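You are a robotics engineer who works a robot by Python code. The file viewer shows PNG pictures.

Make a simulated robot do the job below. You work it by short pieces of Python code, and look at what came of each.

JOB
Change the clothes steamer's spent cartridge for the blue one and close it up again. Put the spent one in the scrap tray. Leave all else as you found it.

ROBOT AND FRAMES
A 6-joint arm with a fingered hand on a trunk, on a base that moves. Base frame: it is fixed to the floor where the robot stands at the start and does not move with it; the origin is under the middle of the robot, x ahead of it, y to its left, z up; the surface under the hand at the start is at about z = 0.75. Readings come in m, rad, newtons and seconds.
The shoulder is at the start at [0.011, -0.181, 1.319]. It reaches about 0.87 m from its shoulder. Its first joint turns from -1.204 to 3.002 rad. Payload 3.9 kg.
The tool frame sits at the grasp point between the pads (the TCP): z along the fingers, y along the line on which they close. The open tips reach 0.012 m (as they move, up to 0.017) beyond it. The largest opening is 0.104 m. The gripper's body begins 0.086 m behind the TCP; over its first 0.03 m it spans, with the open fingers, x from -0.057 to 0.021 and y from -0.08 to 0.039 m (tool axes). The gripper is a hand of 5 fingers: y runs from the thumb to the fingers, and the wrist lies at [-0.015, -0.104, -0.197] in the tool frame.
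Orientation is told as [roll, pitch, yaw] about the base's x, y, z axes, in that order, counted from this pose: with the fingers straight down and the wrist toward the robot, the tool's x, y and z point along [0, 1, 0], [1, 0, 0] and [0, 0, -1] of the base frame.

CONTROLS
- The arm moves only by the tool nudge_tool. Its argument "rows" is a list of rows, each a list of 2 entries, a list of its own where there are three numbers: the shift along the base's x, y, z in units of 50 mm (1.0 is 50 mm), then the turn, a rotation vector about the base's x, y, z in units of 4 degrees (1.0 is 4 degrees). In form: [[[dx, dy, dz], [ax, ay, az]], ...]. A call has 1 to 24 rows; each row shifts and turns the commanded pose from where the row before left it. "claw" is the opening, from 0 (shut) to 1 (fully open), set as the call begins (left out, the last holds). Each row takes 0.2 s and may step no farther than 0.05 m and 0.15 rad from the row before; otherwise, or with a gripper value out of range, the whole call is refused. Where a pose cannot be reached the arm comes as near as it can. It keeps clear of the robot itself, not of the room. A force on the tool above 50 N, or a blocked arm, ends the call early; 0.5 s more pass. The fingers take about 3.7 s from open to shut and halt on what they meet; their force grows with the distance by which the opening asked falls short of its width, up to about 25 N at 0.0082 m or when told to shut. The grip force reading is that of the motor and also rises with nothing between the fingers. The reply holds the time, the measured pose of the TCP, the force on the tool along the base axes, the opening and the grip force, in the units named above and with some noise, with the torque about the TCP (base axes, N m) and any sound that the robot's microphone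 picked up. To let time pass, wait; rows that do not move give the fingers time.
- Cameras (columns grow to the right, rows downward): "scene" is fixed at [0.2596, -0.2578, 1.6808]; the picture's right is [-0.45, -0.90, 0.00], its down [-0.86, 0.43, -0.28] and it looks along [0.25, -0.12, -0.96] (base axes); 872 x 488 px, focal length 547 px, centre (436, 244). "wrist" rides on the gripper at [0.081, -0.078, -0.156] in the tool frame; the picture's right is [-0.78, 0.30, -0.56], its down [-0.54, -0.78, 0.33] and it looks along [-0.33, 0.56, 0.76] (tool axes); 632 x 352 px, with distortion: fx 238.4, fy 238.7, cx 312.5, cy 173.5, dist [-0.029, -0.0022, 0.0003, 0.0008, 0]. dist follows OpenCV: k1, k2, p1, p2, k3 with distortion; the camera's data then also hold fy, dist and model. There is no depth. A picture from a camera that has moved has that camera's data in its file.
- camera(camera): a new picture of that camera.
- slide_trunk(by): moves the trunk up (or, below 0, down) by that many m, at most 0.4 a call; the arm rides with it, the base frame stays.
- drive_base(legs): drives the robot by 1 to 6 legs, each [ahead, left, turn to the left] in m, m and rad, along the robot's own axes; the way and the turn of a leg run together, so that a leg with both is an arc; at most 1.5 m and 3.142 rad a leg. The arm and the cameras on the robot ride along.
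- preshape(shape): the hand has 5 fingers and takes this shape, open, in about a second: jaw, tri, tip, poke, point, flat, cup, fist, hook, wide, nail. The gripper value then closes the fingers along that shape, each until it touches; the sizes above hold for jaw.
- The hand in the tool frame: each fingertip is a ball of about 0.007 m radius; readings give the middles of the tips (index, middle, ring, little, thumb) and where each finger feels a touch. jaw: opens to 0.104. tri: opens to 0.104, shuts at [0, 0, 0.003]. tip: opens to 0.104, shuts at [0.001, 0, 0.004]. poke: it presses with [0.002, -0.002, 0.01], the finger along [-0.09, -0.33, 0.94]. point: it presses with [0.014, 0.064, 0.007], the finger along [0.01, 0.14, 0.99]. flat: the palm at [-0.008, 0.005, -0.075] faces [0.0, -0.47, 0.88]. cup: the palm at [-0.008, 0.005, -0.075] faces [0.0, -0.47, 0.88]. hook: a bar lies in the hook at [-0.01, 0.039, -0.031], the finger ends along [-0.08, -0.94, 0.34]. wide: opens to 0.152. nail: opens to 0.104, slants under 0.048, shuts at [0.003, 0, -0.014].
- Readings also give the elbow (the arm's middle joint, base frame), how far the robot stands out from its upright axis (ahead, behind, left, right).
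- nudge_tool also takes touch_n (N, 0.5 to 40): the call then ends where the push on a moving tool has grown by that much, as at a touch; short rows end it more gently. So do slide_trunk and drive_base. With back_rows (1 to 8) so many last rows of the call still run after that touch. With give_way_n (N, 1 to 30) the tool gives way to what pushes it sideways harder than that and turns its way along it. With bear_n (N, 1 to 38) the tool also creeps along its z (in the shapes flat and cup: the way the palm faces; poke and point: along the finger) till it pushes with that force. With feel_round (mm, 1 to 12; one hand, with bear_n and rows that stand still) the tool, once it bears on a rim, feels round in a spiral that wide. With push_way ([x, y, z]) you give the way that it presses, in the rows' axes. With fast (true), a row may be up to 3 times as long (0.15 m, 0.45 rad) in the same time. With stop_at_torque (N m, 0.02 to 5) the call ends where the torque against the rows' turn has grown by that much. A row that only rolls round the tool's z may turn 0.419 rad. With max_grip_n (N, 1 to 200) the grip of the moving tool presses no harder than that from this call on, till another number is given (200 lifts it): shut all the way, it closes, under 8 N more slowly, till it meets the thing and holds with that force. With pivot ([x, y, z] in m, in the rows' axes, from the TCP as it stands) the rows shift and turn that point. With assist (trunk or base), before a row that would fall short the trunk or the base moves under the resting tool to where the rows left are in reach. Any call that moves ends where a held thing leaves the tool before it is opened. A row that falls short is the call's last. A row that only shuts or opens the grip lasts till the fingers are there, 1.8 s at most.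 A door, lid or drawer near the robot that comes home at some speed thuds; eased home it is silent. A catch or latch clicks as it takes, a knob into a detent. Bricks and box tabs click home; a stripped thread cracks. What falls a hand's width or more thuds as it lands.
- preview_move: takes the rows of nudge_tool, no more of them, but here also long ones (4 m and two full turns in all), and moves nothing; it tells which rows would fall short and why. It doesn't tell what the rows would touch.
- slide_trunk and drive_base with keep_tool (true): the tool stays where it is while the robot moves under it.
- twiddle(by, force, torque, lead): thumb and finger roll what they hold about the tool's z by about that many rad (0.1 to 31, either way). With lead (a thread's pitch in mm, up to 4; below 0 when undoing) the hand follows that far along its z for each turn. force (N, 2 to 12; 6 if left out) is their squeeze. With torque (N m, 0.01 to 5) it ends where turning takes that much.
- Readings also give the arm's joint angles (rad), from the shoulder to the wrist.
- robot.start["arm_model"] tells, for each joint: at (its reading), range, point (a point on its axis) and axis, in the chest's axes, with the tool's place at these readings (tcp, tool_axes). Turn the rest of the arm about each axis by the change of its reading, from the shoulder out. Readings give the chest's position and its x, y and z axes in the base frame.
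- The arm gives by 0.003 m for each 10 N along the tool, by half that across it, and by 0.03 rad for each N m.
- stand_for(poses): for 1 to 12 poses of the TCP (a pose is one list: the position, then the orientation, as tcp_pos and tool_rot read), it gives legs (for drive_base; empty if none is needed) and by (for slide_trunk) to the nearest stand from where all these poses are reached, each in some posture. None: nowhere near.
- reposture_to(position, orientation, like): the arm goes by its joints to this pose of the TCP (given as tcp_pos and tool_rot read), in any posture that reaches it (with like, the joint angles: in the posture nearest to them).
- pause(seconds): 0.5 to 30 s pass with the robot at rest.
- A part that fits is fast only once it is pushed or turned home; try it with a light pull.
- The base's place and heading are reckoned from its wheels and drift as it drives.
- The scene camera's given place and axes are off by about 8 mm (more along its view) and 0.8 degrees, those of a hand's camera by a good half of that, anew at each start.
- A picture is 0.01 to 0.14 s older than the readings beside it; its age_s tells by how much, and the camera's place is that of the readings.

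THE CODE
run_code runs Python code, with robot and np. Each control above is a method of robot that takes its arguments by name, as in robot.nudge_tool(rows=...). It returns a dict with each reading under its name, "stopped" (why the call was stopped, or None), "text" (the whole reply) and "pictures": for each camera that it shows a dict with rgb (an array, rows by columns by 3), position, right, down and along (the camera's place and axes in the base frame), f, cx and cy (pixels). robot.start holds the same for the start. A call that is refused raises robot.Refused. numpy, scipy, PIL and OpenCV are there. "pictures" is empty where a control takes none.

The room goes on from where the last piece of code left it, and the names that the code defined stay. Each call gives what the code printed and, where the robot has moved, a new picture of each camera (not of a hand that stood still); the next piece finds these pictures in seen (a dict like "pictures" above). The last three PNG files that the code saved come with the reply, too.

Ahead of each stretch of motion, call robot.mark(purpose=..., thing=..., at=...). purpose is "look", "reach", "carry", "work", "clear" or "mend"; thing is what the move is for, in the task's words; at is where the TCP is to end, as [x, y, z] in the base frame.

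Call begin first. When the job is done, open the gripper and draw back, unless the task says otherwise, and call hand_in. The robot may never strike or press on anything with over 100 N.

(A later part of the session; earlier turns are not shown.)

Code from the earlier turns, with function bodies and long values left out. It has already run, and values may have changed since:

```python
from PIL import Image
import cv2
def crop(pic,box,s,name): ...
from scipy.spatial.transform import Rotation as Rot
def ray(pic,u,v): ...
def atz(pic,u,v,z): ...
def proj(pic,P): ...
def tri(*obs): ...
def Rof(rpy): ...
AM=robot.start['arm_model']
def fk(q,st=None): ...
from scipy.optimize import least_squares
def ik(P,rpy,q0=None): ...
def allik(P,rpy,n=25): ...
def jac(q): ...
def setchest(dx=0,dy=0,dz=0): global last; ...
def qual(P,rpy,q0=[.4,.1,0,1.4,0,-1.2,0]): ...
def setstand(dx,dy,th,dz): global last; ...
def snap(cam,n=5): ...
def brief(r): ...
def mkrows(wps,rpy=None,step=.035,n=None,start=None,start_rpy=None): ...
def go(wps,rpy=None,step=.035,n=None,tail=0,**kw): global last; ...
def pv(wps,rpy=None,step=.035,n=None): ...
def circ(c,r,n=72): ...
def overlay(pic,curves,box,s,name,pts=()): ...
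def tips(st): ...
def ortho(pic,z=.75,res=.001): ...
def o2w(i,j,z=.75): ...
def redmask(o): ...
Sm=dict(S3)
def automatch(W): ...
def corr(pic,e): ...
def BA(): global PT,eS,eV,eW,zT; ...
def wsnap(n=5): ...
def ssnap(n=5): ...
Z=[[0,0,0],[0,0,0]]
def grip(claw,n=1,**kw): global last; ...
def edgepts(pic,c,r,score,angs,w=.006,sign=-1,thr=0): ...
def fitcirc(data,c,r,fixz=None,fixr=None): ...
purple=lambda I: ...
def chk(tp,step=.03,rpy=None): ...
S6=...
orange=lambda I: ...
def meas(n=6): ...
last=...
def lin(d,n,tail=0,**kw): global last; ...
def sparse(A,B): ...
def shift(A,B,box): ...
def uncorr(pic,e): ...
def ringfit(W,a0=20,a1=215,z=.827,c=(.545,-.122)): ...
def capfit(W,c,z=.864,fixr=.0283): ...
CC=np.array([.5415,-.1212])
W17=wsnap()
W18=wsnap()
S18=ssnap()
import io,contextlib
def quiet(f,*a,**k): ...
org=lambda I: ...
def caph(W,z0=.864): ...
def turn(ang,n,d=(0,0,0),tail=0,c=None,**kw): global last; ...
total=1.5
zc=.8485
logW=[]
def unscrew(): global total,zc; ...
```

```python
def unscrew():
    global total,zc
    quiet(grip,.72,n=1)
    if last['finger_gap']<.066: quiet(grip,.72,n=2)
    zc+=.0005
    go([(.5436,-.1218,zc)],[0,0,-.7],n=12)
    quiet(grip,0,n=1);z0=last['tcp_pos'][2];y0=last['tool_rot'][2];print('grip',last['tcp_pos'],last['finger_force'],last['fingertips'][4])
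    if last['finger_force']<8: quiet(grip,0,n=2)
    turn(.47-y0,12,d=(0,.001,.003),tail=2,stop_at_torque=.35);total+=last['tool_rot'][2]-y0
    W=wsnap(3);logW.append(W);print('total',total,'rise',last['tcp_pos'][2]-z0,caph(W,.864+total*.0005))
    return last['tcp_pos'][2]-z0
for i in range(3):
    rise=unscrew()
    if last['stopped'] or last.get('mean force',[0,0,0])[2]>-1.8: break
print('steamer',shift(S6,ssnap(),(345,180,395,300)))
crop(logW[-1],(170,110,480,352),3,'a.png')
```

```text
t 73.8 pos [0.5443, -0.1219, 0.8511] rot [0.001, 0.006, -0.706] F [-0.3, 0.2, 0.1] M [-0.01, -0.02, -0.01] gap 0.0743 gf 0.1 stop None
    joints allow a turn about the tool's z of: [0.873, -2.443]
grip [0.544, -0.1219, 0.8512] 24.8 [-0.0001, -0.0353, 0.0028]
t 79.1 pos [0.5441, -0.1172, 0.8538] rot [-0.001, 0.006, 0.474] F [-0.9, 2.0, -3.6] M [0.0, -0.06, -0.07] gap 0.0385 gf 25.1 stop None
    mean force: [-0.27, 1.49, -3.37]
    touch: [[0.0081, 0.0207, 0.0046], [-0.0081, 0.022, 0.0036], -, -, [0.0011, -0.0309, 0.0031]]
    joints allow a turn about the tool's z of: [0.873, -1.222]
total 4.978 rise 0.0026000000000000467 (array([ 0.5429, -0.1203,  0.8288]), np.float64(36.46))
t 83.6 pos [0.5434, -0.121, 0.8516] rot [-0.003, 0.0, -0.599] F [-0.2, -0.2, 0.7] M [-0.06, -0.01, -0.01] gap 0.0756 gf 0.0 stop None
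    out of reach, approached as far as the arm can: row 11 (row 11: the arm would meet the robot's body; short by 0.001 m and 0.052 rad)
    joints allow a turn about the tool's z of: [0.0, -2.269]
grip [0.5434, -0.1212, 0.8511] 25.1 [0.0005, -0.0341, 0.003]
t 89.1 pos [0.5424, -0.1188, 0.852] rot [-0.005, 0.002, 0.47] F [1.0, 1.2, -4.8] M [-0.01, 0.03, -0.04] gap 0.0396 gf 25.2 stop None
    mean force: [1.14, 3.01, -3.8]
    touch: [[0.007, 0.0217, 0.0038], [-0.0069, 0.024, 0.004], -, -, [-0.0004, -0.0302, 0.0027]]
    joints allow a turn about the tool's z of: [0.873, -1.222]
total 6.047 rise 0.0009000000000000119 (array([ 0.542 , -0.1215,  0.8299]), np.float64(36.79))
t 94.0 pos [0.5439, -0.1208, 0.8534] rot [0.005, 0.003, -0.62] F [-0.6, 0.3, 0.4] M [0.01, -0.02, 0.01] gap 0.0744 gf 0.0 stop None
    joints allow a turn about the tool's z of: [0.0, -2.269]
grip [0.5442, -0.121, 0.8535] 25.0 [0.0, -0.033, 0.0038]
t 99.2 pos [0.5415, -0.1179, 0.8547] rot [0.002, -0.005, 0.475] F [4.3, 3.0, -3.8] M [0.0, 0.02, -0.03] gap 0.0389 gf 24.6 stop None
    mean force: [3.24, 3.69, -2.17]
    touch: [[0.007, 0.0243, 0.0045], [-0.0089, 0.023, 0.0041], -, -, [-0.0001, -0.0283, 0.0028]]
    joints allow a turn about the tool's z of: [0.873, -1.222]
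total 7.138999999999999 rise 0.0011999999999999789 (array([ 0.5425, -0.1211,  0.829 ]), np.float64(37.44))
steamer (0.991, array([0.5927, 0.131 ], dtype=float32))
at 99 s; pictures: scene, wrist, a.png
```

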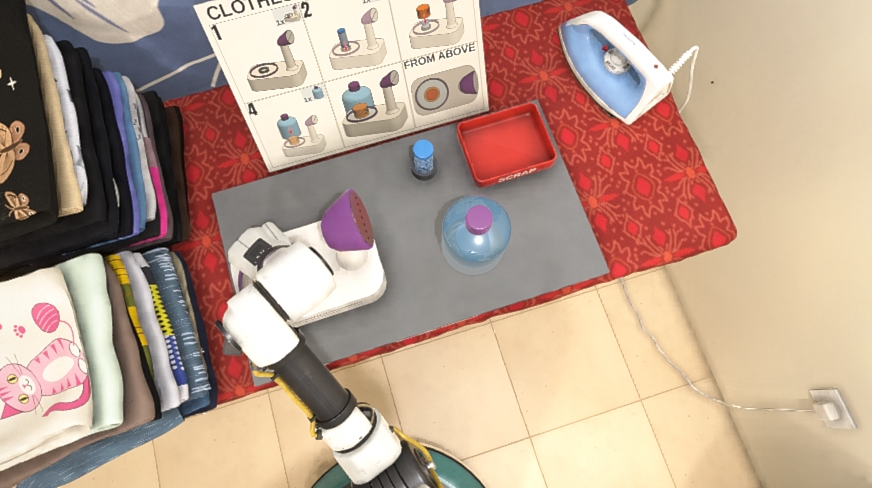

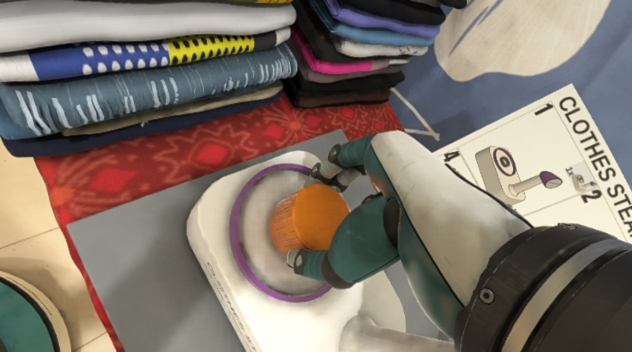

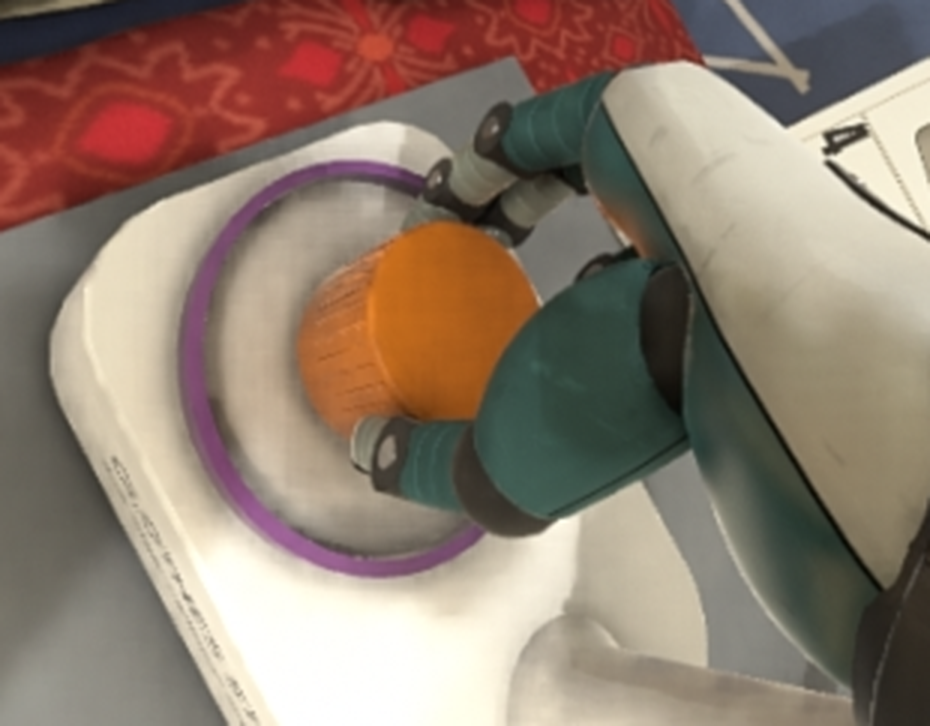

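```python
def unscrew():
    global total,zc
    quiet(grip,.72,n=1)
    if last['finger_gap']<.066: quiet(grip,.72,n=2)
    zc+=.0005
    go([(.5445,-.1215,zc)],[0,0,-.55],n=11)
    quiet(grip,0,n=1);z0=last['tcp_pos'][2];y0=last['tool_rot'][2];print('grip',last['tcp_pos'],last['finger_force'],last['fingertips'][4])
    if last['finger_force']<8: quiet(grip,0,n=2)
    turn(.52-y0,11,d=(0.0005,.0015,.0035),tail=2,stop_at_torque=.35);total+=last['tool_rot'][2]-y0
    W=wsnap(3);logW.append(W);print('total',total,'rise',last['tcp_pos'][2]-z0,caph(W,.864+total*.0005))
    return last['tcp_pos'][2]-z0
for i in range(3):
    rise=unscrew()
    if last['stopped'] or last.get('mean force',[0,0,0])[2]>-1.8: break
print('steamer',shift(S6,ssnap(),(345,180,395,300)))
crop(logW[-1],(170,110,480,352),3,'a.png')
```

```text
t 104.7 pos [0.5431, -0.1208, 0.8524] rot [-0.006, 0.004, -0.554] F [-0.1, -0.2, 0.7] M [0.0, -0.04, -0.04] gap 0.0758 gf 0.1 stop None
    joints allow a turn about the tool's z of: [1.047, -2.269]
grip [0.5433, -0.1211, 0.8519] 25.3 [0.0, -0.0353, 0.0032]
t 109.8 pos [0.5431, -0.1174, 0.8537] rot [-0.004, 0.008, 0.522] F [0.4, 1.6, -5.8] M [0.0, -0.03, -0.03] gap 0.0395 gf 24.3 stop None
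    mean force: [-0.13, 2.16, -5.26]
    touch: [[0.0081, 0.021, 0.0043], [-0.0077, 0.0229, 0.0039], -, -, [0.0015, -0.0308, 0.0038]]
    joints allow a turn about the tool's z of: [1.047, -1.222]
total 8.215 rise 0.0018000000000000238 (array([ 0.5424, -0.1196,  0.8298]), np.float64(37.94))
t 114.8 pos [0.5452, -0.1226, 0.8543] rot [0.001, -0.004, -0.551] F [0.3, 0.2, -0.3] M [0.01, 0.06, -0.03] gap 0.074 gf 0.0 stop None
    joints allow a turn about the tool's z of: [1.047, -2.269]
grip [0.5452, -0.1221, 0.8544] 22.6 [0.0009, -0.0364, 0.0031]
t 119.8 pos [0.5442, -0.1171, 0.8555] rot [-0.001, -0.001, 0.521] F [1.9, 2.2, -3.4] M [0.08, -0.05, 0.01] gap 0.0391 gf 24.3 stop None
    mean force: [3.15, 2.19, -4.28]
    touch: [[0.0068, 0.021, 0.0041], [-0.0082, 0.0214, 0.0038], -, -, [-0.0022, -0.0318, 0.0027]]
    joints allow a turn about the tool's z of: [1.047, -1.222]
total 9.285 rise 0.0010999999999999899 (array([ 0.542 , -0.1211,  0.8295]), np.float64(38.47))
t 124.7 pos [0.5445, -0.1222, 0.8548] rot [0.004, -0.001, -0.552] F [0.4, 0.5, -0.6] M [0.04, -0.02, 0.0] gap 0.0762 gf 0.1 stop None
    joints allow a turn about the tool's z of: [1.047, -2.269]
grip [0.5444, -0.1227, 0.8545] 24.9 [-0.0004, -0.035, 0.0033]
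t 129.6 pos [0.5446, -0.1166, 0.8559] rot [0.002, -0.003, 0.519] F [2.6, 0.1, -3.8] M [-0.02, 0.03, 0.01] gap 0.0392 gf 25.1 stop None
    mean force: [1.3, -0.59, -2.89]
    touch: [[0.008, 0.0221, 0.0036], [-0.009, 0.0212, 0.0036], -, -, [0.0, -0.0297, 0.0031]]
    joints allow a turn about the tool's z of: [1.047, -1.222]
total 10.352 rise 0.0013999999999999568 (array([ 0.5419, -0.12  ,  0.8285]), np.float64(38.9))
steamer (0.99, array([0.6914, 0.1404], dtype=float32))
at 130 s; pictures: scene, wrist, a.png
```

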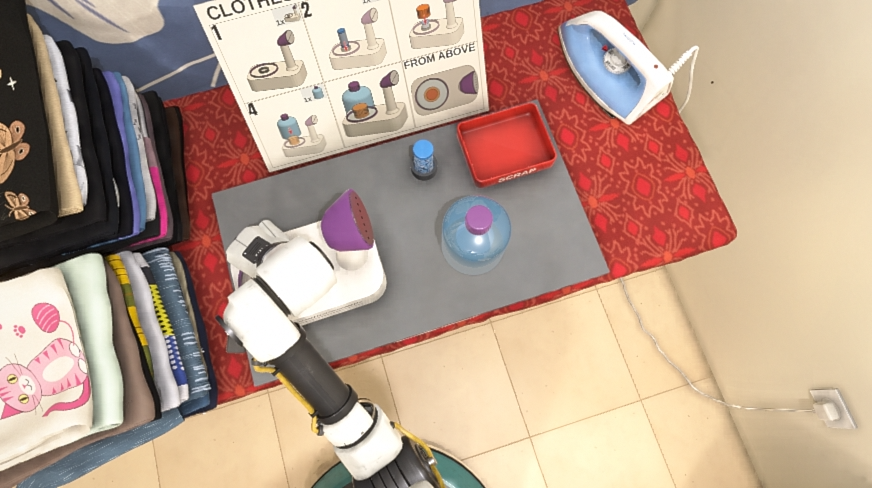

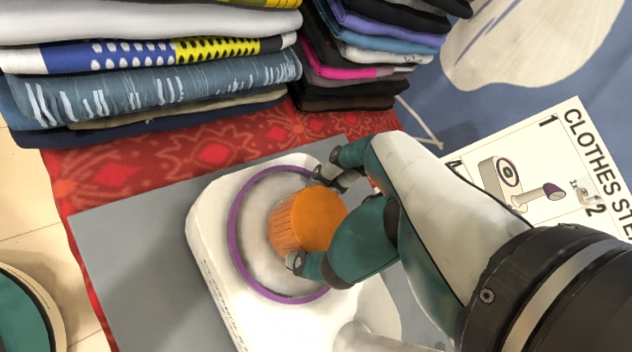

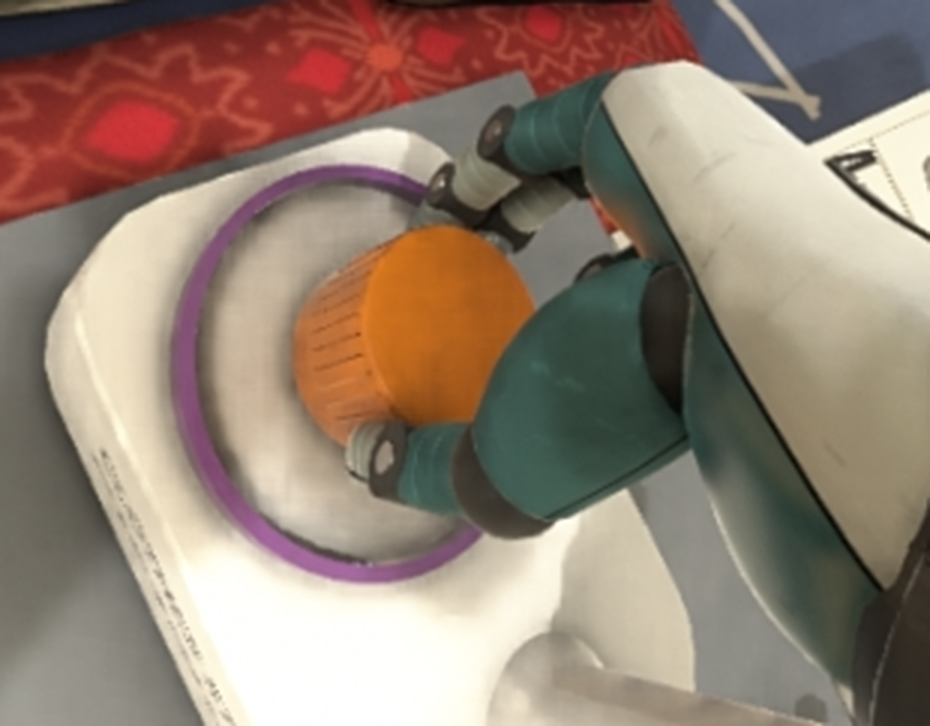

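```python
for i in range(3):
    rise=unscrew()
    hh=caph(logW[-1],.864+total*.0005)[1]
    if last['stopped'] or last.get('mean force',[0,0,0])[2]>-1.8 or hh>34+total*.4775+.8: break
print('steamer',shift(S6,ssnap(),(345,180,395,300)))
crop(logW[-1],(170,110,480,352),3,'a.png')
```

```text
t 134.3 pos [0.5467, -0.1206, 0.8544] rot [0.002, 0.002, -0.555] F [-0.4, 0.2, -0.3] M [0.04, 0.02, -0.01] gap 0.0747 gf 0.0 stop None
    joints allow a turn about the tool's z of: [1.047, -2.269]
grip [0.5462, -0.1205, 0.8546] 25.4 [-0.0004, -0.0364, 0.0042]
t 139.6 pos [0.543, -0.1161, 0.8566] rot [0.005, 0.0, 0.522] F [3.5, 0.2, -4.5] M [-0.01, 0.01, -0.03] gap 0.0401 gf 24.7 stop None
    mean force: [2.11, 0.75, -3.59]
    touch: [[0.009, 0.0202, 0.0043], [-0.0088, 0.0232, 0.0043], -, -, [0.0017, -0.032, 0.0027]]
    joints allow a turn about the tool's z of: [0.873, -1.222]
total 11.426 rise 0.0020000000000000018 (array([ 0.5417, -0.12  ,  0.8288]), np.float64(39.45))
t 144.3 pos [0.545, -0.1228, 0.8561] rot [-0.009, 0.002, -0.552] F [0.1, 0.0, -0.9] M [0.02, 0.03, 0.0] gap 0.0748 gf 0.1 stop None
    joints allow a turn about the tool's z of: [1.047, -2.269]
grip [0.5453, -0.1228, 0.8563] 19.7 [0.0, -0.0353, 0.0042]
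t 149.2 pos [0.5441, -0.1179, 0.8566] rot [-0.008, 0.005, 0.522] F [0.0, 1.2, -3.1] M [0.01, -0.07, -0.01] gap 0.0379 gf 25.3 stop None
    mean force: [0.97, 2.37, -4.16]
    touch: [[0.007, 0.0197, 0.0038], [-0.0081, 0.0204, 0.0045], -, -, [-0.0005, -0.0327, 0.0024]]
    joints allow a turn about the tool's z of: [0.873, -1.222]
total 12.497 rise 0.000300000000000078 (array([ 0.5416, -0.1207,  0.8297]), np.float64(39.99))
t 154.2 pos [0.5432, -0.1201, 0.8578] rot [0.003, 0.002, -0.547] F [0.1, 0.5, -0.3] M [0.01, 0.02, -0.02] gap 0.0742 gf 0.0 stop None
    joints allow a turn about the tool's z of: [0.0, -2.269]
grip [0.5433, -0.1199, 0.8575] 25.4 [0.0002, -0.0329, 0.0032]
t 159.1 pos [0.5422, -0.1189, 0.8601] rot [-0.001, 0.0, 0.51] F [-0.7, 0.6, 0.2] M [0.01, -0.03, 0.01] gap 0.0403 gf 24.4 stop None
    mean force: [-0.4, 0.14, 0.01]
    touch: [[0.0084, 0.0229, 0.0043], [-0.0099, 0.0227, 0.0037], -, -, [-0.0004, -0.03, 0.003]]
    joints allow a turn about the tool's z of: [1.047, -1.222]
total 13.549 rise 0.0025999999999999357 (array([ 0.5416, -0.1202,  0.8284]), np.float64(43.54))
steamer (0.989, array([0.6872, 0.1528], dtype=float32))
at 159 s; pictures: scene, wrist, a.png
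```

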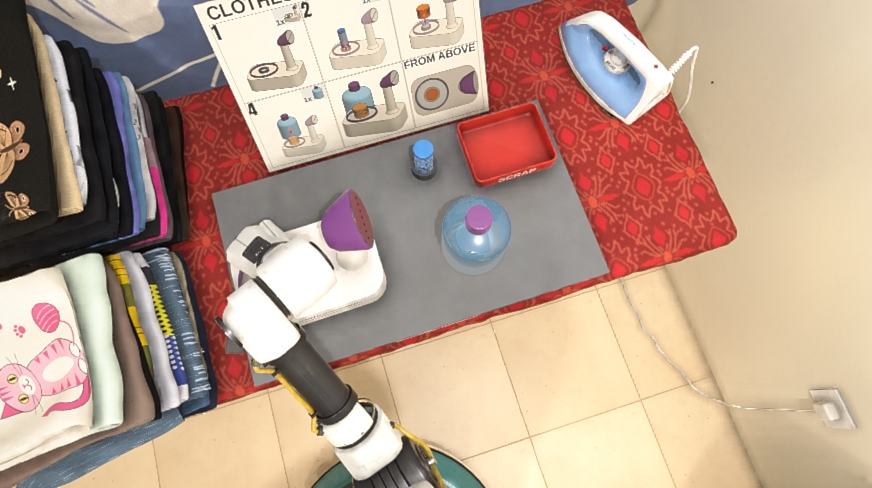

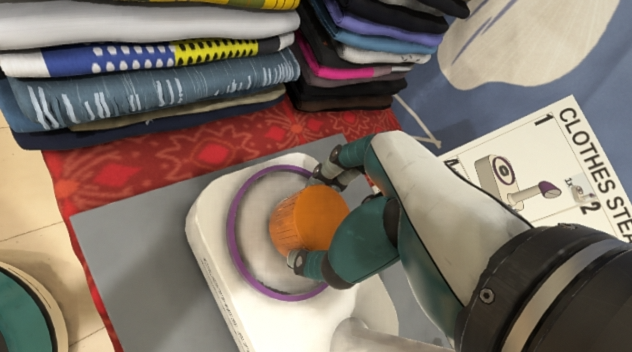

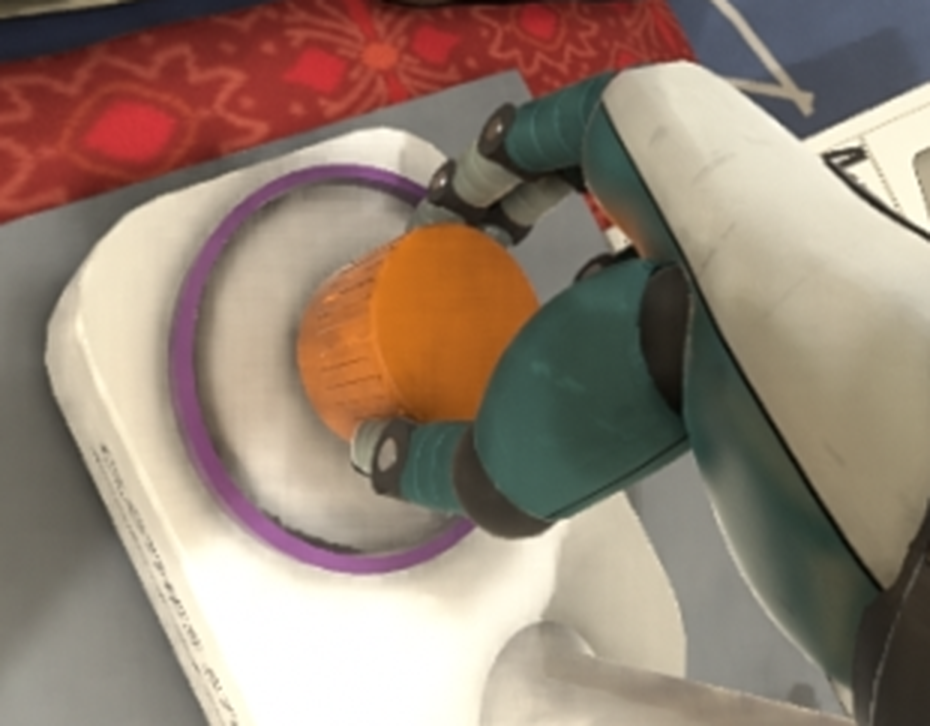

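```python
capoff=last;Wcapoff=logW[-1]
print('far edge',atz(S6,245,243.5,.82),atz(S6,320,221.5,.82))
g=np.array(last['tcp_pos'])
tp=[(g[0]-.0005,g[1],.895,0,0,.5),(g[0]+.002,g[1],.912,0,0,.48),(.60,-.11,.917,0,0,.35),(.675,-.10,.885,0,0,.15),(.69,-.10,.835,0,0,.1),(.69,-.10,.795,0,0,.1)]
X=chk(tp+[(.69,-.10,.775,0,0,.1)],.02)
```

```text
far edge [ 0.6181 -0.092   0.82  ] [ 0.6009 -0.216   0.82  ]
every row is in reach
n 18 max step 0.019 smin [119, 117, 114, 111, 114, 123, 132, 139, 139, 132, 123, 113, 105, 99, 93, 89, 84, 79, 76] marg 0.26
at 159 s; pictures: scene, wrist
```

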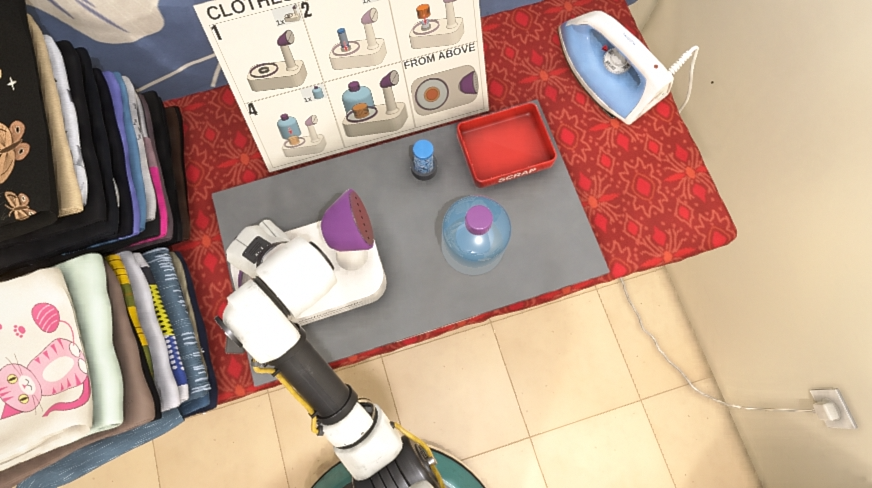

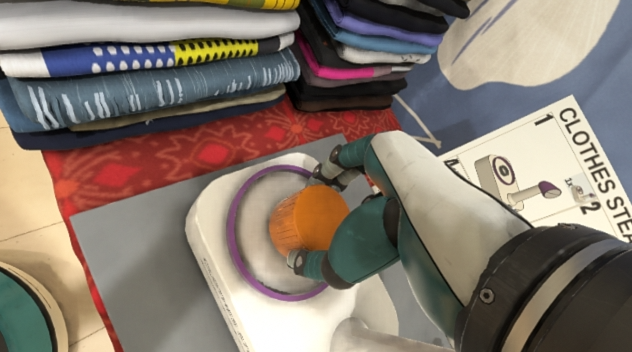

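```python
robot.mark(purpose='carry',thing="cartridge cap",at=[0.70,-0.095,0.783])
tp=[(g[0]-.0005,g[1],.895,0,0,.5),(g[0]+.002,g[1],.914,0,0,.48),(.60,-.11,.92,0,0,.35),(.682,-.097,.885,0,0,.15),(.70,-.095,.835,0,0,.1),(.70,-.095,.797,0,0,.1)]
go(tp,step=.019)
W20=wsnap();S20=ssnap()
if not last['stopped'] and np.linalg.norm(last['force'])<2:
    lin([0,0,-.024],12,touch_n=2);capdown=last
W21=wsnap();S21=ssnap()
crop(W21,(100,110,480,352),3,'a.png')
```

```text
t 163.2 pos [0.7003, -0.0952, 0.7958] rot [0.005, -0.002, 0.1] F [0.6, -1.2, 0.2] M [-0.01, -0.03, -0.03] gap 0.0398 gf 24.9 stop None
    touch: [[0.0076, 0.0232, 0.0038], [-0.0092, 0.0234, 0.0043], -, -, [-0.0001, -0.0288, 0.0027]]
    joints allow a turn about the tool's z of: [0.698, -0.698]
t 165.2 pos [0.7, -0.0957, 0.7865] rot [0.005, -0.002, 0.1] F [0.6, -0.3, 1.9] M [0.01, 0.01, 0.0] gap 0.0398 gf 24.9 stop stopped in row 8: the force on the tool changed by as much as was asked; the commanded pose now lies on the row's line, as far along as the tool got
    touch: [[0.0074, 0.0229, 0.0037], [-0.0087, 0.023, 0.004], -, -, [0.0014, -0.0289, 0.0033]]
    joints allow a turn about the tool's z of: [0.698, -0.524]
    stopped in row 8: the force on the tool changed by as much as was asked; the commanded pose now lies on the row's line, as far along as the tool got
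at 165 s; pictures: scene, wrist, a.png
```

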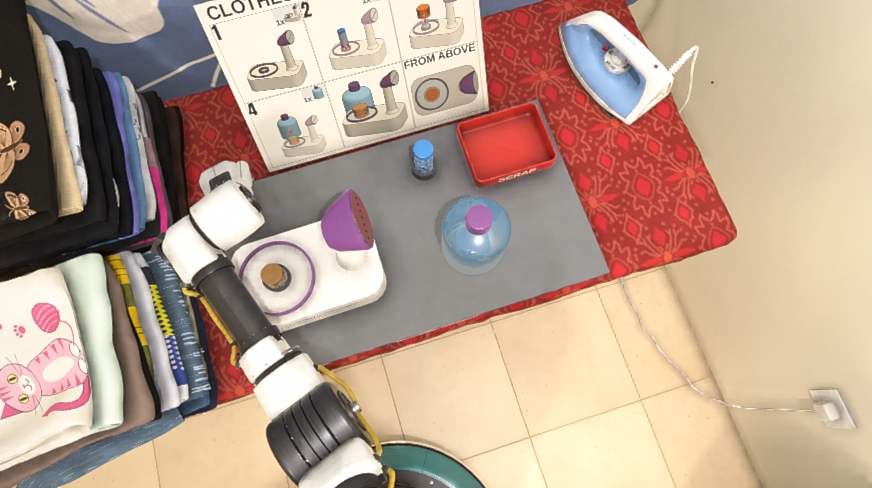

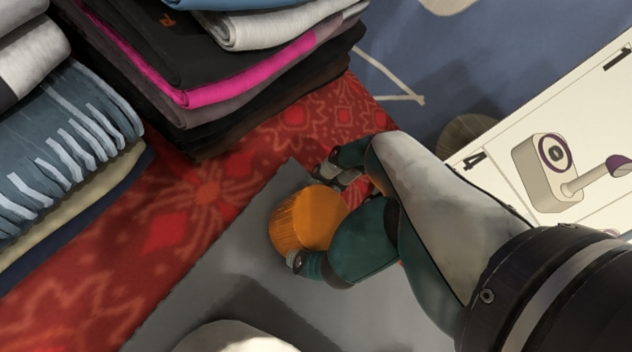

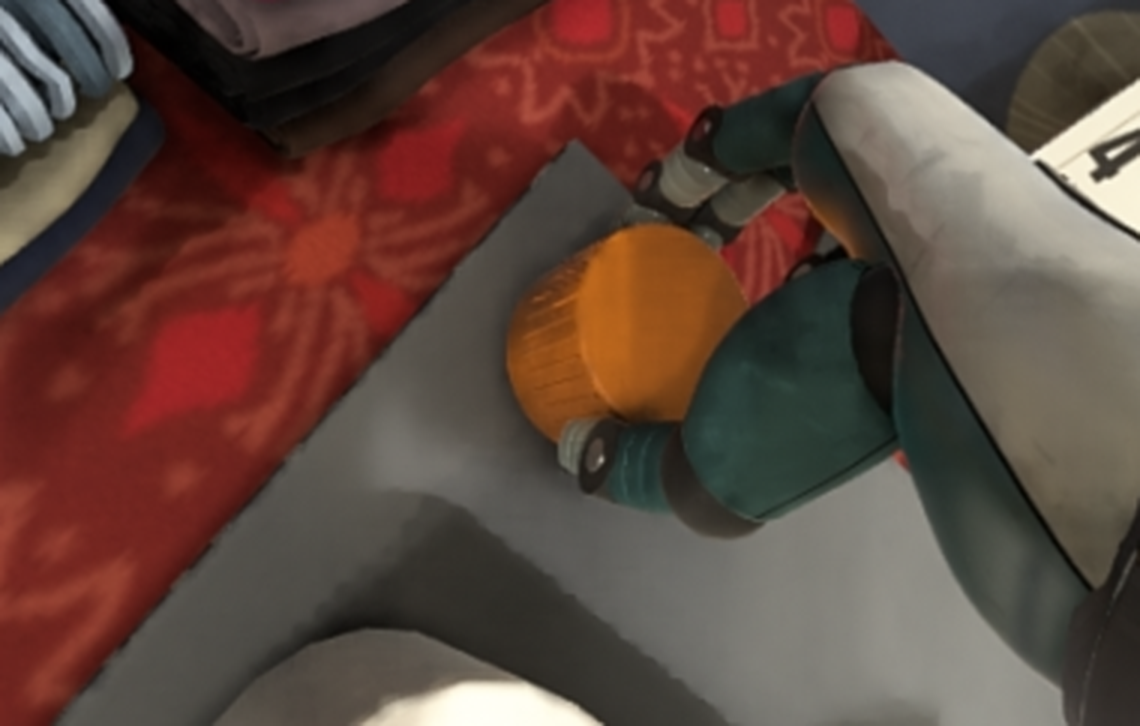

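```python
crop(S21,(235,235,325,325),10,'b.png')
for z in (.85,.86): print(atz(S21,271.5,274,z))
robot.mark(purpose='clear',thing="cartridge cap",at=[0.698,-0.096,0.84])
grip(.7,n=1)
W22=wsnap()
robot.mark(purpose='reach',thing="spent cartridge",at=[0.542,-0.121,0.853])
tp=[(.699,-.096,.83,0,0,.1),(.675,-.099,.885,0,0,.1),(.60,-.112,.91,0,0,.1),(.544,-.1208,.90,0,0,.1)]
if last['finger_gap']>.064 and pv(tp):
    go(tp,step=.028)
    W23=wsnap();S23=ssnap();st23=last
    cs=[circ([.5417,-.1208,.858],.016),circ([.5417,-.1208,.832],.022),circ([.5417,-.1208,.829],.0611)]
    overlay(W23,cs,(200,160,340,310),7,'a.png')
```

```text
[ 0.5419 -0.1183  0.85  ]
[ 0.5384 -0.1201  0.86  ]
t 166.8 pos [0.7001, -0.096, 0.7863] rot [0.005, -0.002, 0.1] F [0.3, 0.0, 0.2] M [0.03, 0.0, 0.01] gap 0.0742 gf 0.0 stop None
    mean force: [0.18, -0.01, 0.62]
    joints allow a turn about the tool's z of: [0.698, -0.524]
[[0.009, 0.0433, 0.0043], [-0.0084, 0.0427, 0.004], [-0.0251, -0.0057, -0.056], [-0.0366, -0.0085, -0.0631], [0.0001, -0.0449, 0.0021]]
every row is in reach
t 169.4 pos [0.5422, -0.1177, 0.8986] rot [-0.004, 0.001, 0.1] F [0.7, -0.1, 0.0] M [0.0, 0.04, 0.02] gap 0.0742 gf 0.0 stop None
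    joints allow a turn about the tool's z of: [0.698, -1.396]
at 169 s; pictures: scene, wrist, b.png, a.png
```

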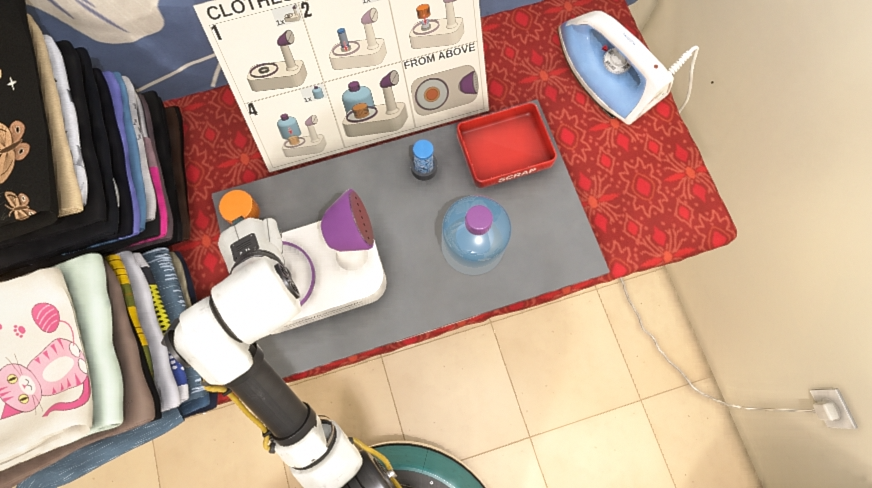

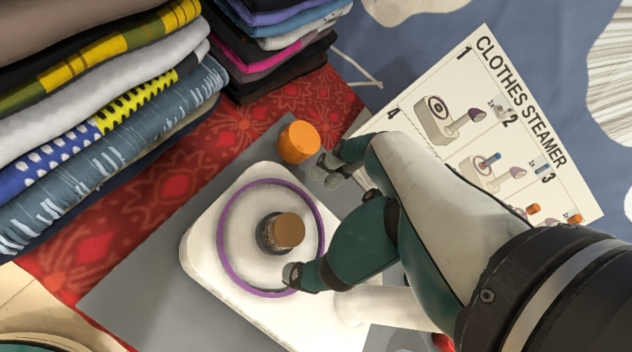

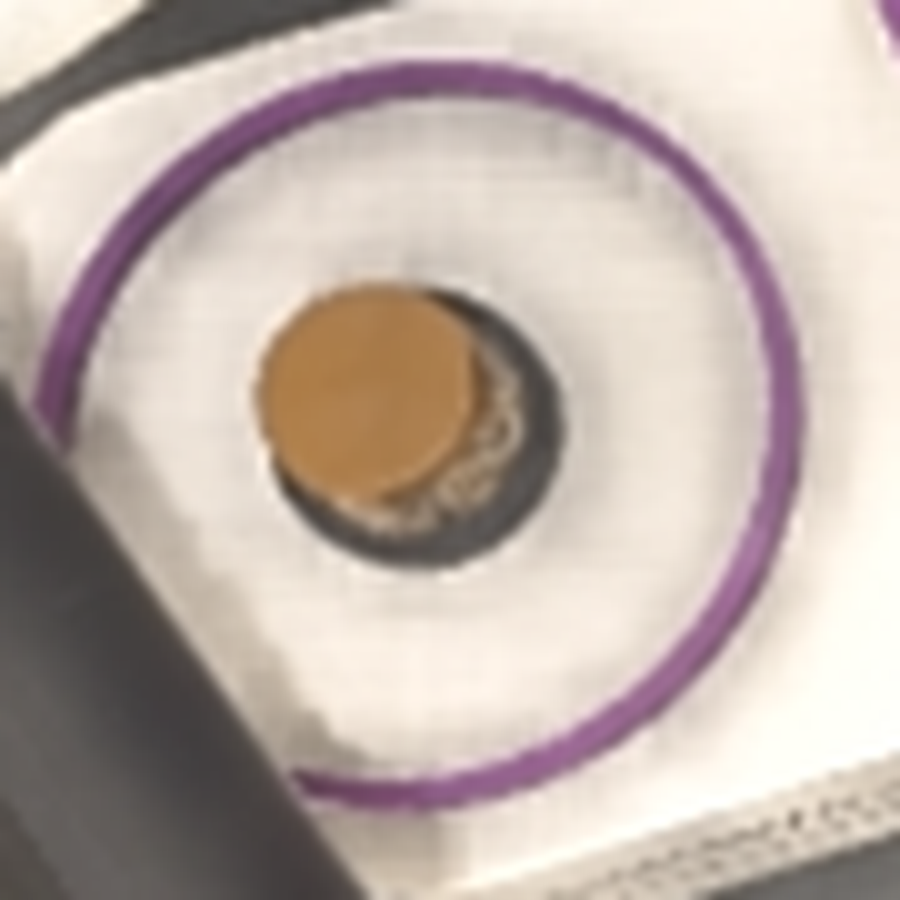

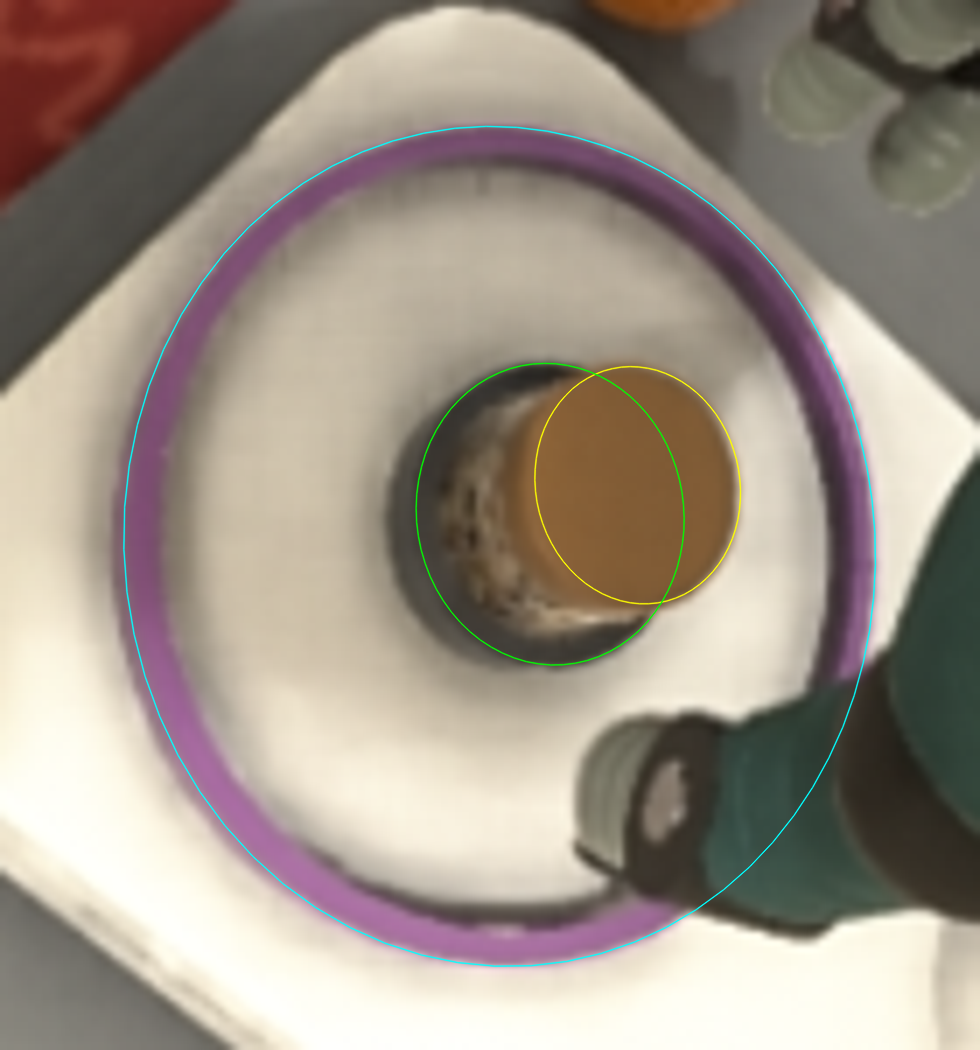

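```python
def spheres(q,st=None,P=None,R_=None):
    p_,Rq,pts=fk(q,st)
    if P is not None: pts=pts+(np.array(P)-p_);p_=np.array(P)
    C=np.array((st or last)['chest axes']).T
    # forearm axis
    Rr=np.eye(3)
    for i in (0,1,3):
        a=np.array(AM['axis'][i]);Rr=Rr@Rot.from_rotvec(a/np.linalg.norm(a)*(q[i]-AM['at'][i])).as_matrix()
    fa=C@Rr@np.array(AM['axis'][4]);d=pts[5]-pts[4];e=pts[4]+fa*(d@fa);u=(e-pts[5])/np.linalg.norm(e-pts[5])
    out=[('elbow',pts[3],.065)]
    for s in np.linspace(-.2,1,9): out.append(('fore',pts[4]+s*(e-pts[4]),.042))
    out.append(('hous',e+.015*u,.045))
    for t,r in (([-.015,-.104,-.197],.047),([-.015,-.08,-.165],.044),([-.015,-.05,-.125],.04),([-.017,-.015,-.09],.04),([-.017,.015,-.06],.04),([0,-.04,-.06],.022),([0,-.04,-.025],.015),([0,.04,-.02],.02)): out.append(('hand',p_+Rq@t,r))
    out.append(('cam',p_+Rq@[.085,-.085,-.165],.032))
    return out
TK=np.array([.472,-.439])
OB=[('head',np.array([.527,-.237,.962]),.028),('head',np.array([.522,-.262,.972]),.028),('head',np.array([.548,-.272,.973]),.021),('head',np.array([.495,-.265,.973]),.021),('neck',np.array([.526,-.24,.90]),.025),
    ('knob',np.r_[TK,.888],.026),('tank',np.r_[TK,.835],.056)]
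def clear(X,extra=None):
    best={};q=np.array(last['joint angles'])
    for k,x in enumerate(X):
        q,e=ik(x[:3],x[3:],q);sp=spheres(q,P=x[:3])
        if extra: sp+=[('load',x[:3]+Rof(x[3:])@t,r) for t,r in extra]
        for n,c,r in sp:
            for m,c2,r2 in OB:
                d=np.linalg.norm(c-c2)-r-r2
                if d<best.get((n,m),(.06,))[0]: best[(n,m)]=(round(float(d),3),k)
    print('clear',best)
im=cv2.resize(S23['rgb'],None,fx=2,fy=2)
for n,c,r in spheres(np.array(last['joint angles']),P=last['tcp_pos']):
    uv=proj(S23,c)[0];cv2.circle(im,(int(uv[0]*2),int(uv[1]*2)),int(2*r*546/((c-S23['position'])@S23['along'])),(255,255,0),1)
for n,c,r in OB:
    uv=proj(S23,c)[0];cv2.circle(im,(int(uv[0]*2),int(uv[1]*2)),int(2*r*546/((c-S23['position'])@S23['along'])),(0,255,0),1)
Image.fromarray(im[150:,250:1250]).save('a.png')
Sc=corr(Sm,eS)
print('tray rim',[atz(Sc,u,v,.785) for u,v in ((457,123),(535,101),(557,157),(477,183))])
cart=[([0,0,z],.018) for z in (0,.02,.04,.065)]
tp=[(.5413,-.1206,.94,0,0,.1),(.58,-.15,.99,0,0,.05),(.635,-.25,1.01,0,0,-.05),(.63,-.38,1.0,0,0,-.2),(.60,-.51,.94,0,0,-.35),(.59,-.55,.84,0,0,-.4)]
X=chk(tp);clear(X,cart)
tp2=tp[:5]+[(.625,-.45,.91,0,0,-.35),(.638,-.42,.88,0,0,-.3),(.638,-.42,.83,0,0,-.3)]
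X=chk(tp2);clear(X)
```

```text
tray rim [array([ 0.6829, -0.5076,  0.785 ]), array([ 0.662, -0.656,  0.785]), array([ 0.5468, -0.6383,  0.785 ]), array([ 0.5632, -0.4881,  0.785 ])]
every row is in reach
n 23 max step 0.029 smin [120, 118, 114, 113, 117, 122, 126, 125, 122, 116, 111, 106, 100, 95, 90, 85, 80, 75, 71, 69, 68, 67, 66, 66] marg 0.15
clear {('hand', 'head'): (0.037, 0), ('load', 'head'): (0.049, 10), ('hand', 'tank'): (0.058, 23)}
every row is in reach
n 24 max step 0.030 smin [120, 118, 114, 113, 118, 123, 126, 125, 120, 114, 108, 103, 97, 92, 86, 81, 76, 72, 72, 80, 86, 90, 91, 90, 89] marg 0.15
clear {('hand', 'head'): (0.037, 0), ('fore', 'head'): (0.019, 24), ('hous', 'head'): (0.004, 24), ('cam', 'head'): (0.005, 24)}
at 169 s; pictures: scene, wrist, a.png
```

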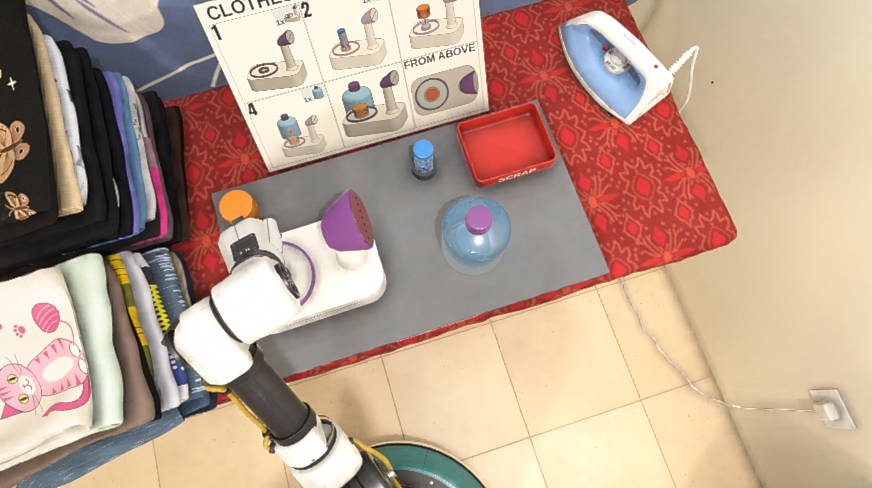

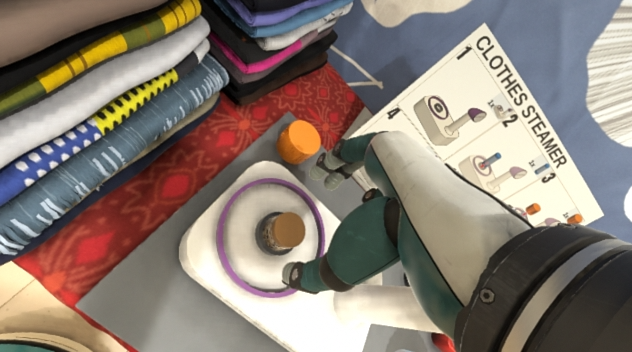

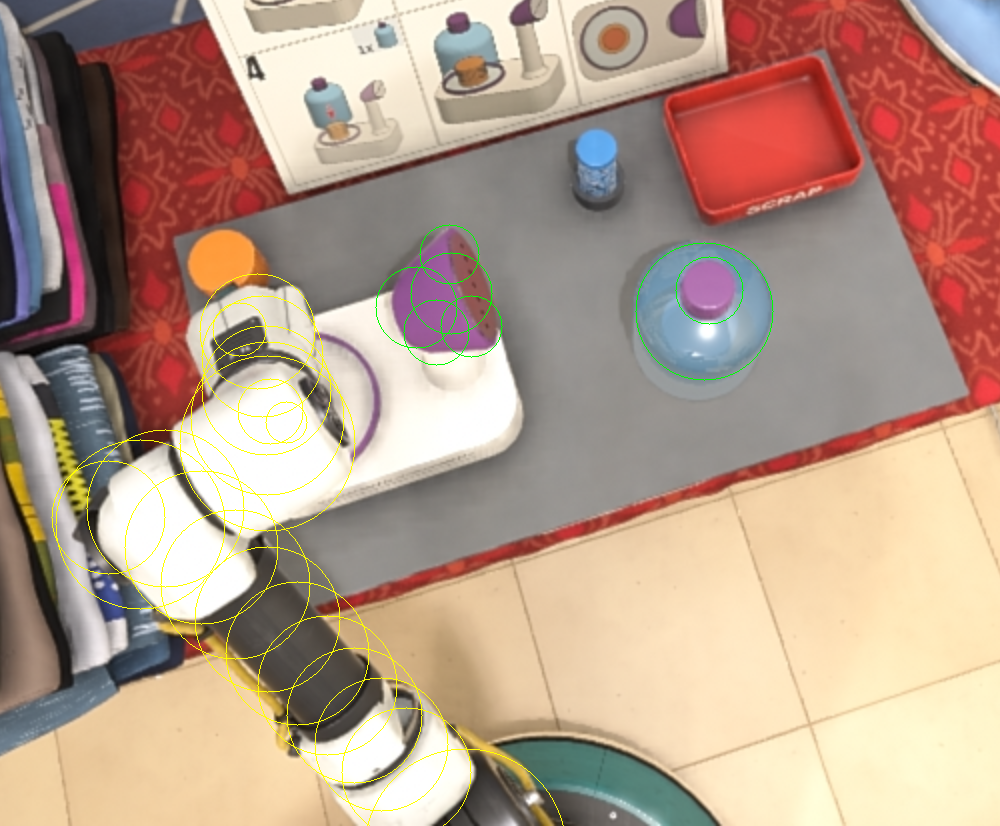

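```python
go([(.5425,-.1200,.875),(.5425,-.1206,.8485)],[0,0,.1],n=6,claw=.52)
W24=wsnap();st24=last
r24=ringfit(W24,z=.829,c=CC)
cs=[circ([r24[0],r24[1],.856],.0165),circ([r24[0],r24[1],.828],.022),circ(r24[:3],.0611)]
overlay(W24,cs,(220,150,370,310),7,'a.png',tips(last))
grip(0,n=1);spgrip=last
W25=wsnap()
robot.mark(purpose='carry',thing="spent cartridge",at=[0.60,-0.555,0.835])
lin([-.0008,0,.016],8,touch_n=9)
W26=wsnap();crop(W26,(220,150,370,310),7,'b.png')
```

```text
t 171.0 pos [0.5438, -0.1227, 0.848] rot [-0.004, 0.003, 0.1] F [-1.4, -1.0, -0.3] M [-0.01, 0.02, -0.02] gap 0.0532 gf 0.1 stop None
    joints allow a turn about the tool's z of: [1.745, -1.571]
circle [ 0.5417 -0.1211  0.8299  0.061 ] n 49 med 0.0001256864664479218
t 173.0 pos [0.5434, -0.1226, 0.8479] rot [0.0, 0.005, 0.1] F [-1.7, 0.2, -1.0] M [-0.01, 0.02, -0.01] gap 0.0244 gf 19.7 stop None
    mean force: [-0.46, -0.1, -0.06]
    touch: [[0.0076, 0.0146, 0.0042], [-0.0073, 0.0129, 0.0045], -, -, [0.0001, -0.0178, 0.0036]]
    joints allow a turn about the tool's z of: [1.745, -1.571]
[[0.0093, 0.0191, 0.0046], [-0.0095, 0.0168, 0.0032], [-0.0251, -0.0069, -0.0596], [-0.0353, -0.0077, -0.0664], [-0.0002, -0.0225, 0.0035]]
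t 174.9 pos [0.5411, -0.1223, 0.8671] rot [0.0, 0.004, 0.098] F [-0.8, -0.6, -0.7] M [0.0, -0.02, 0.05] gap 0.0216 gf 25.1 stop None
    touch: [[0.0067, 0.0155, 0.004], [-0.0067, 0.013, 0.0043], -, -, [-0.0001, -0.0166, 0.0031]]
    joints allow a turn about the tool's z of: [1.571, -1.571]
at 175 s; pictures: scene, wrist, a.png, b.png
```

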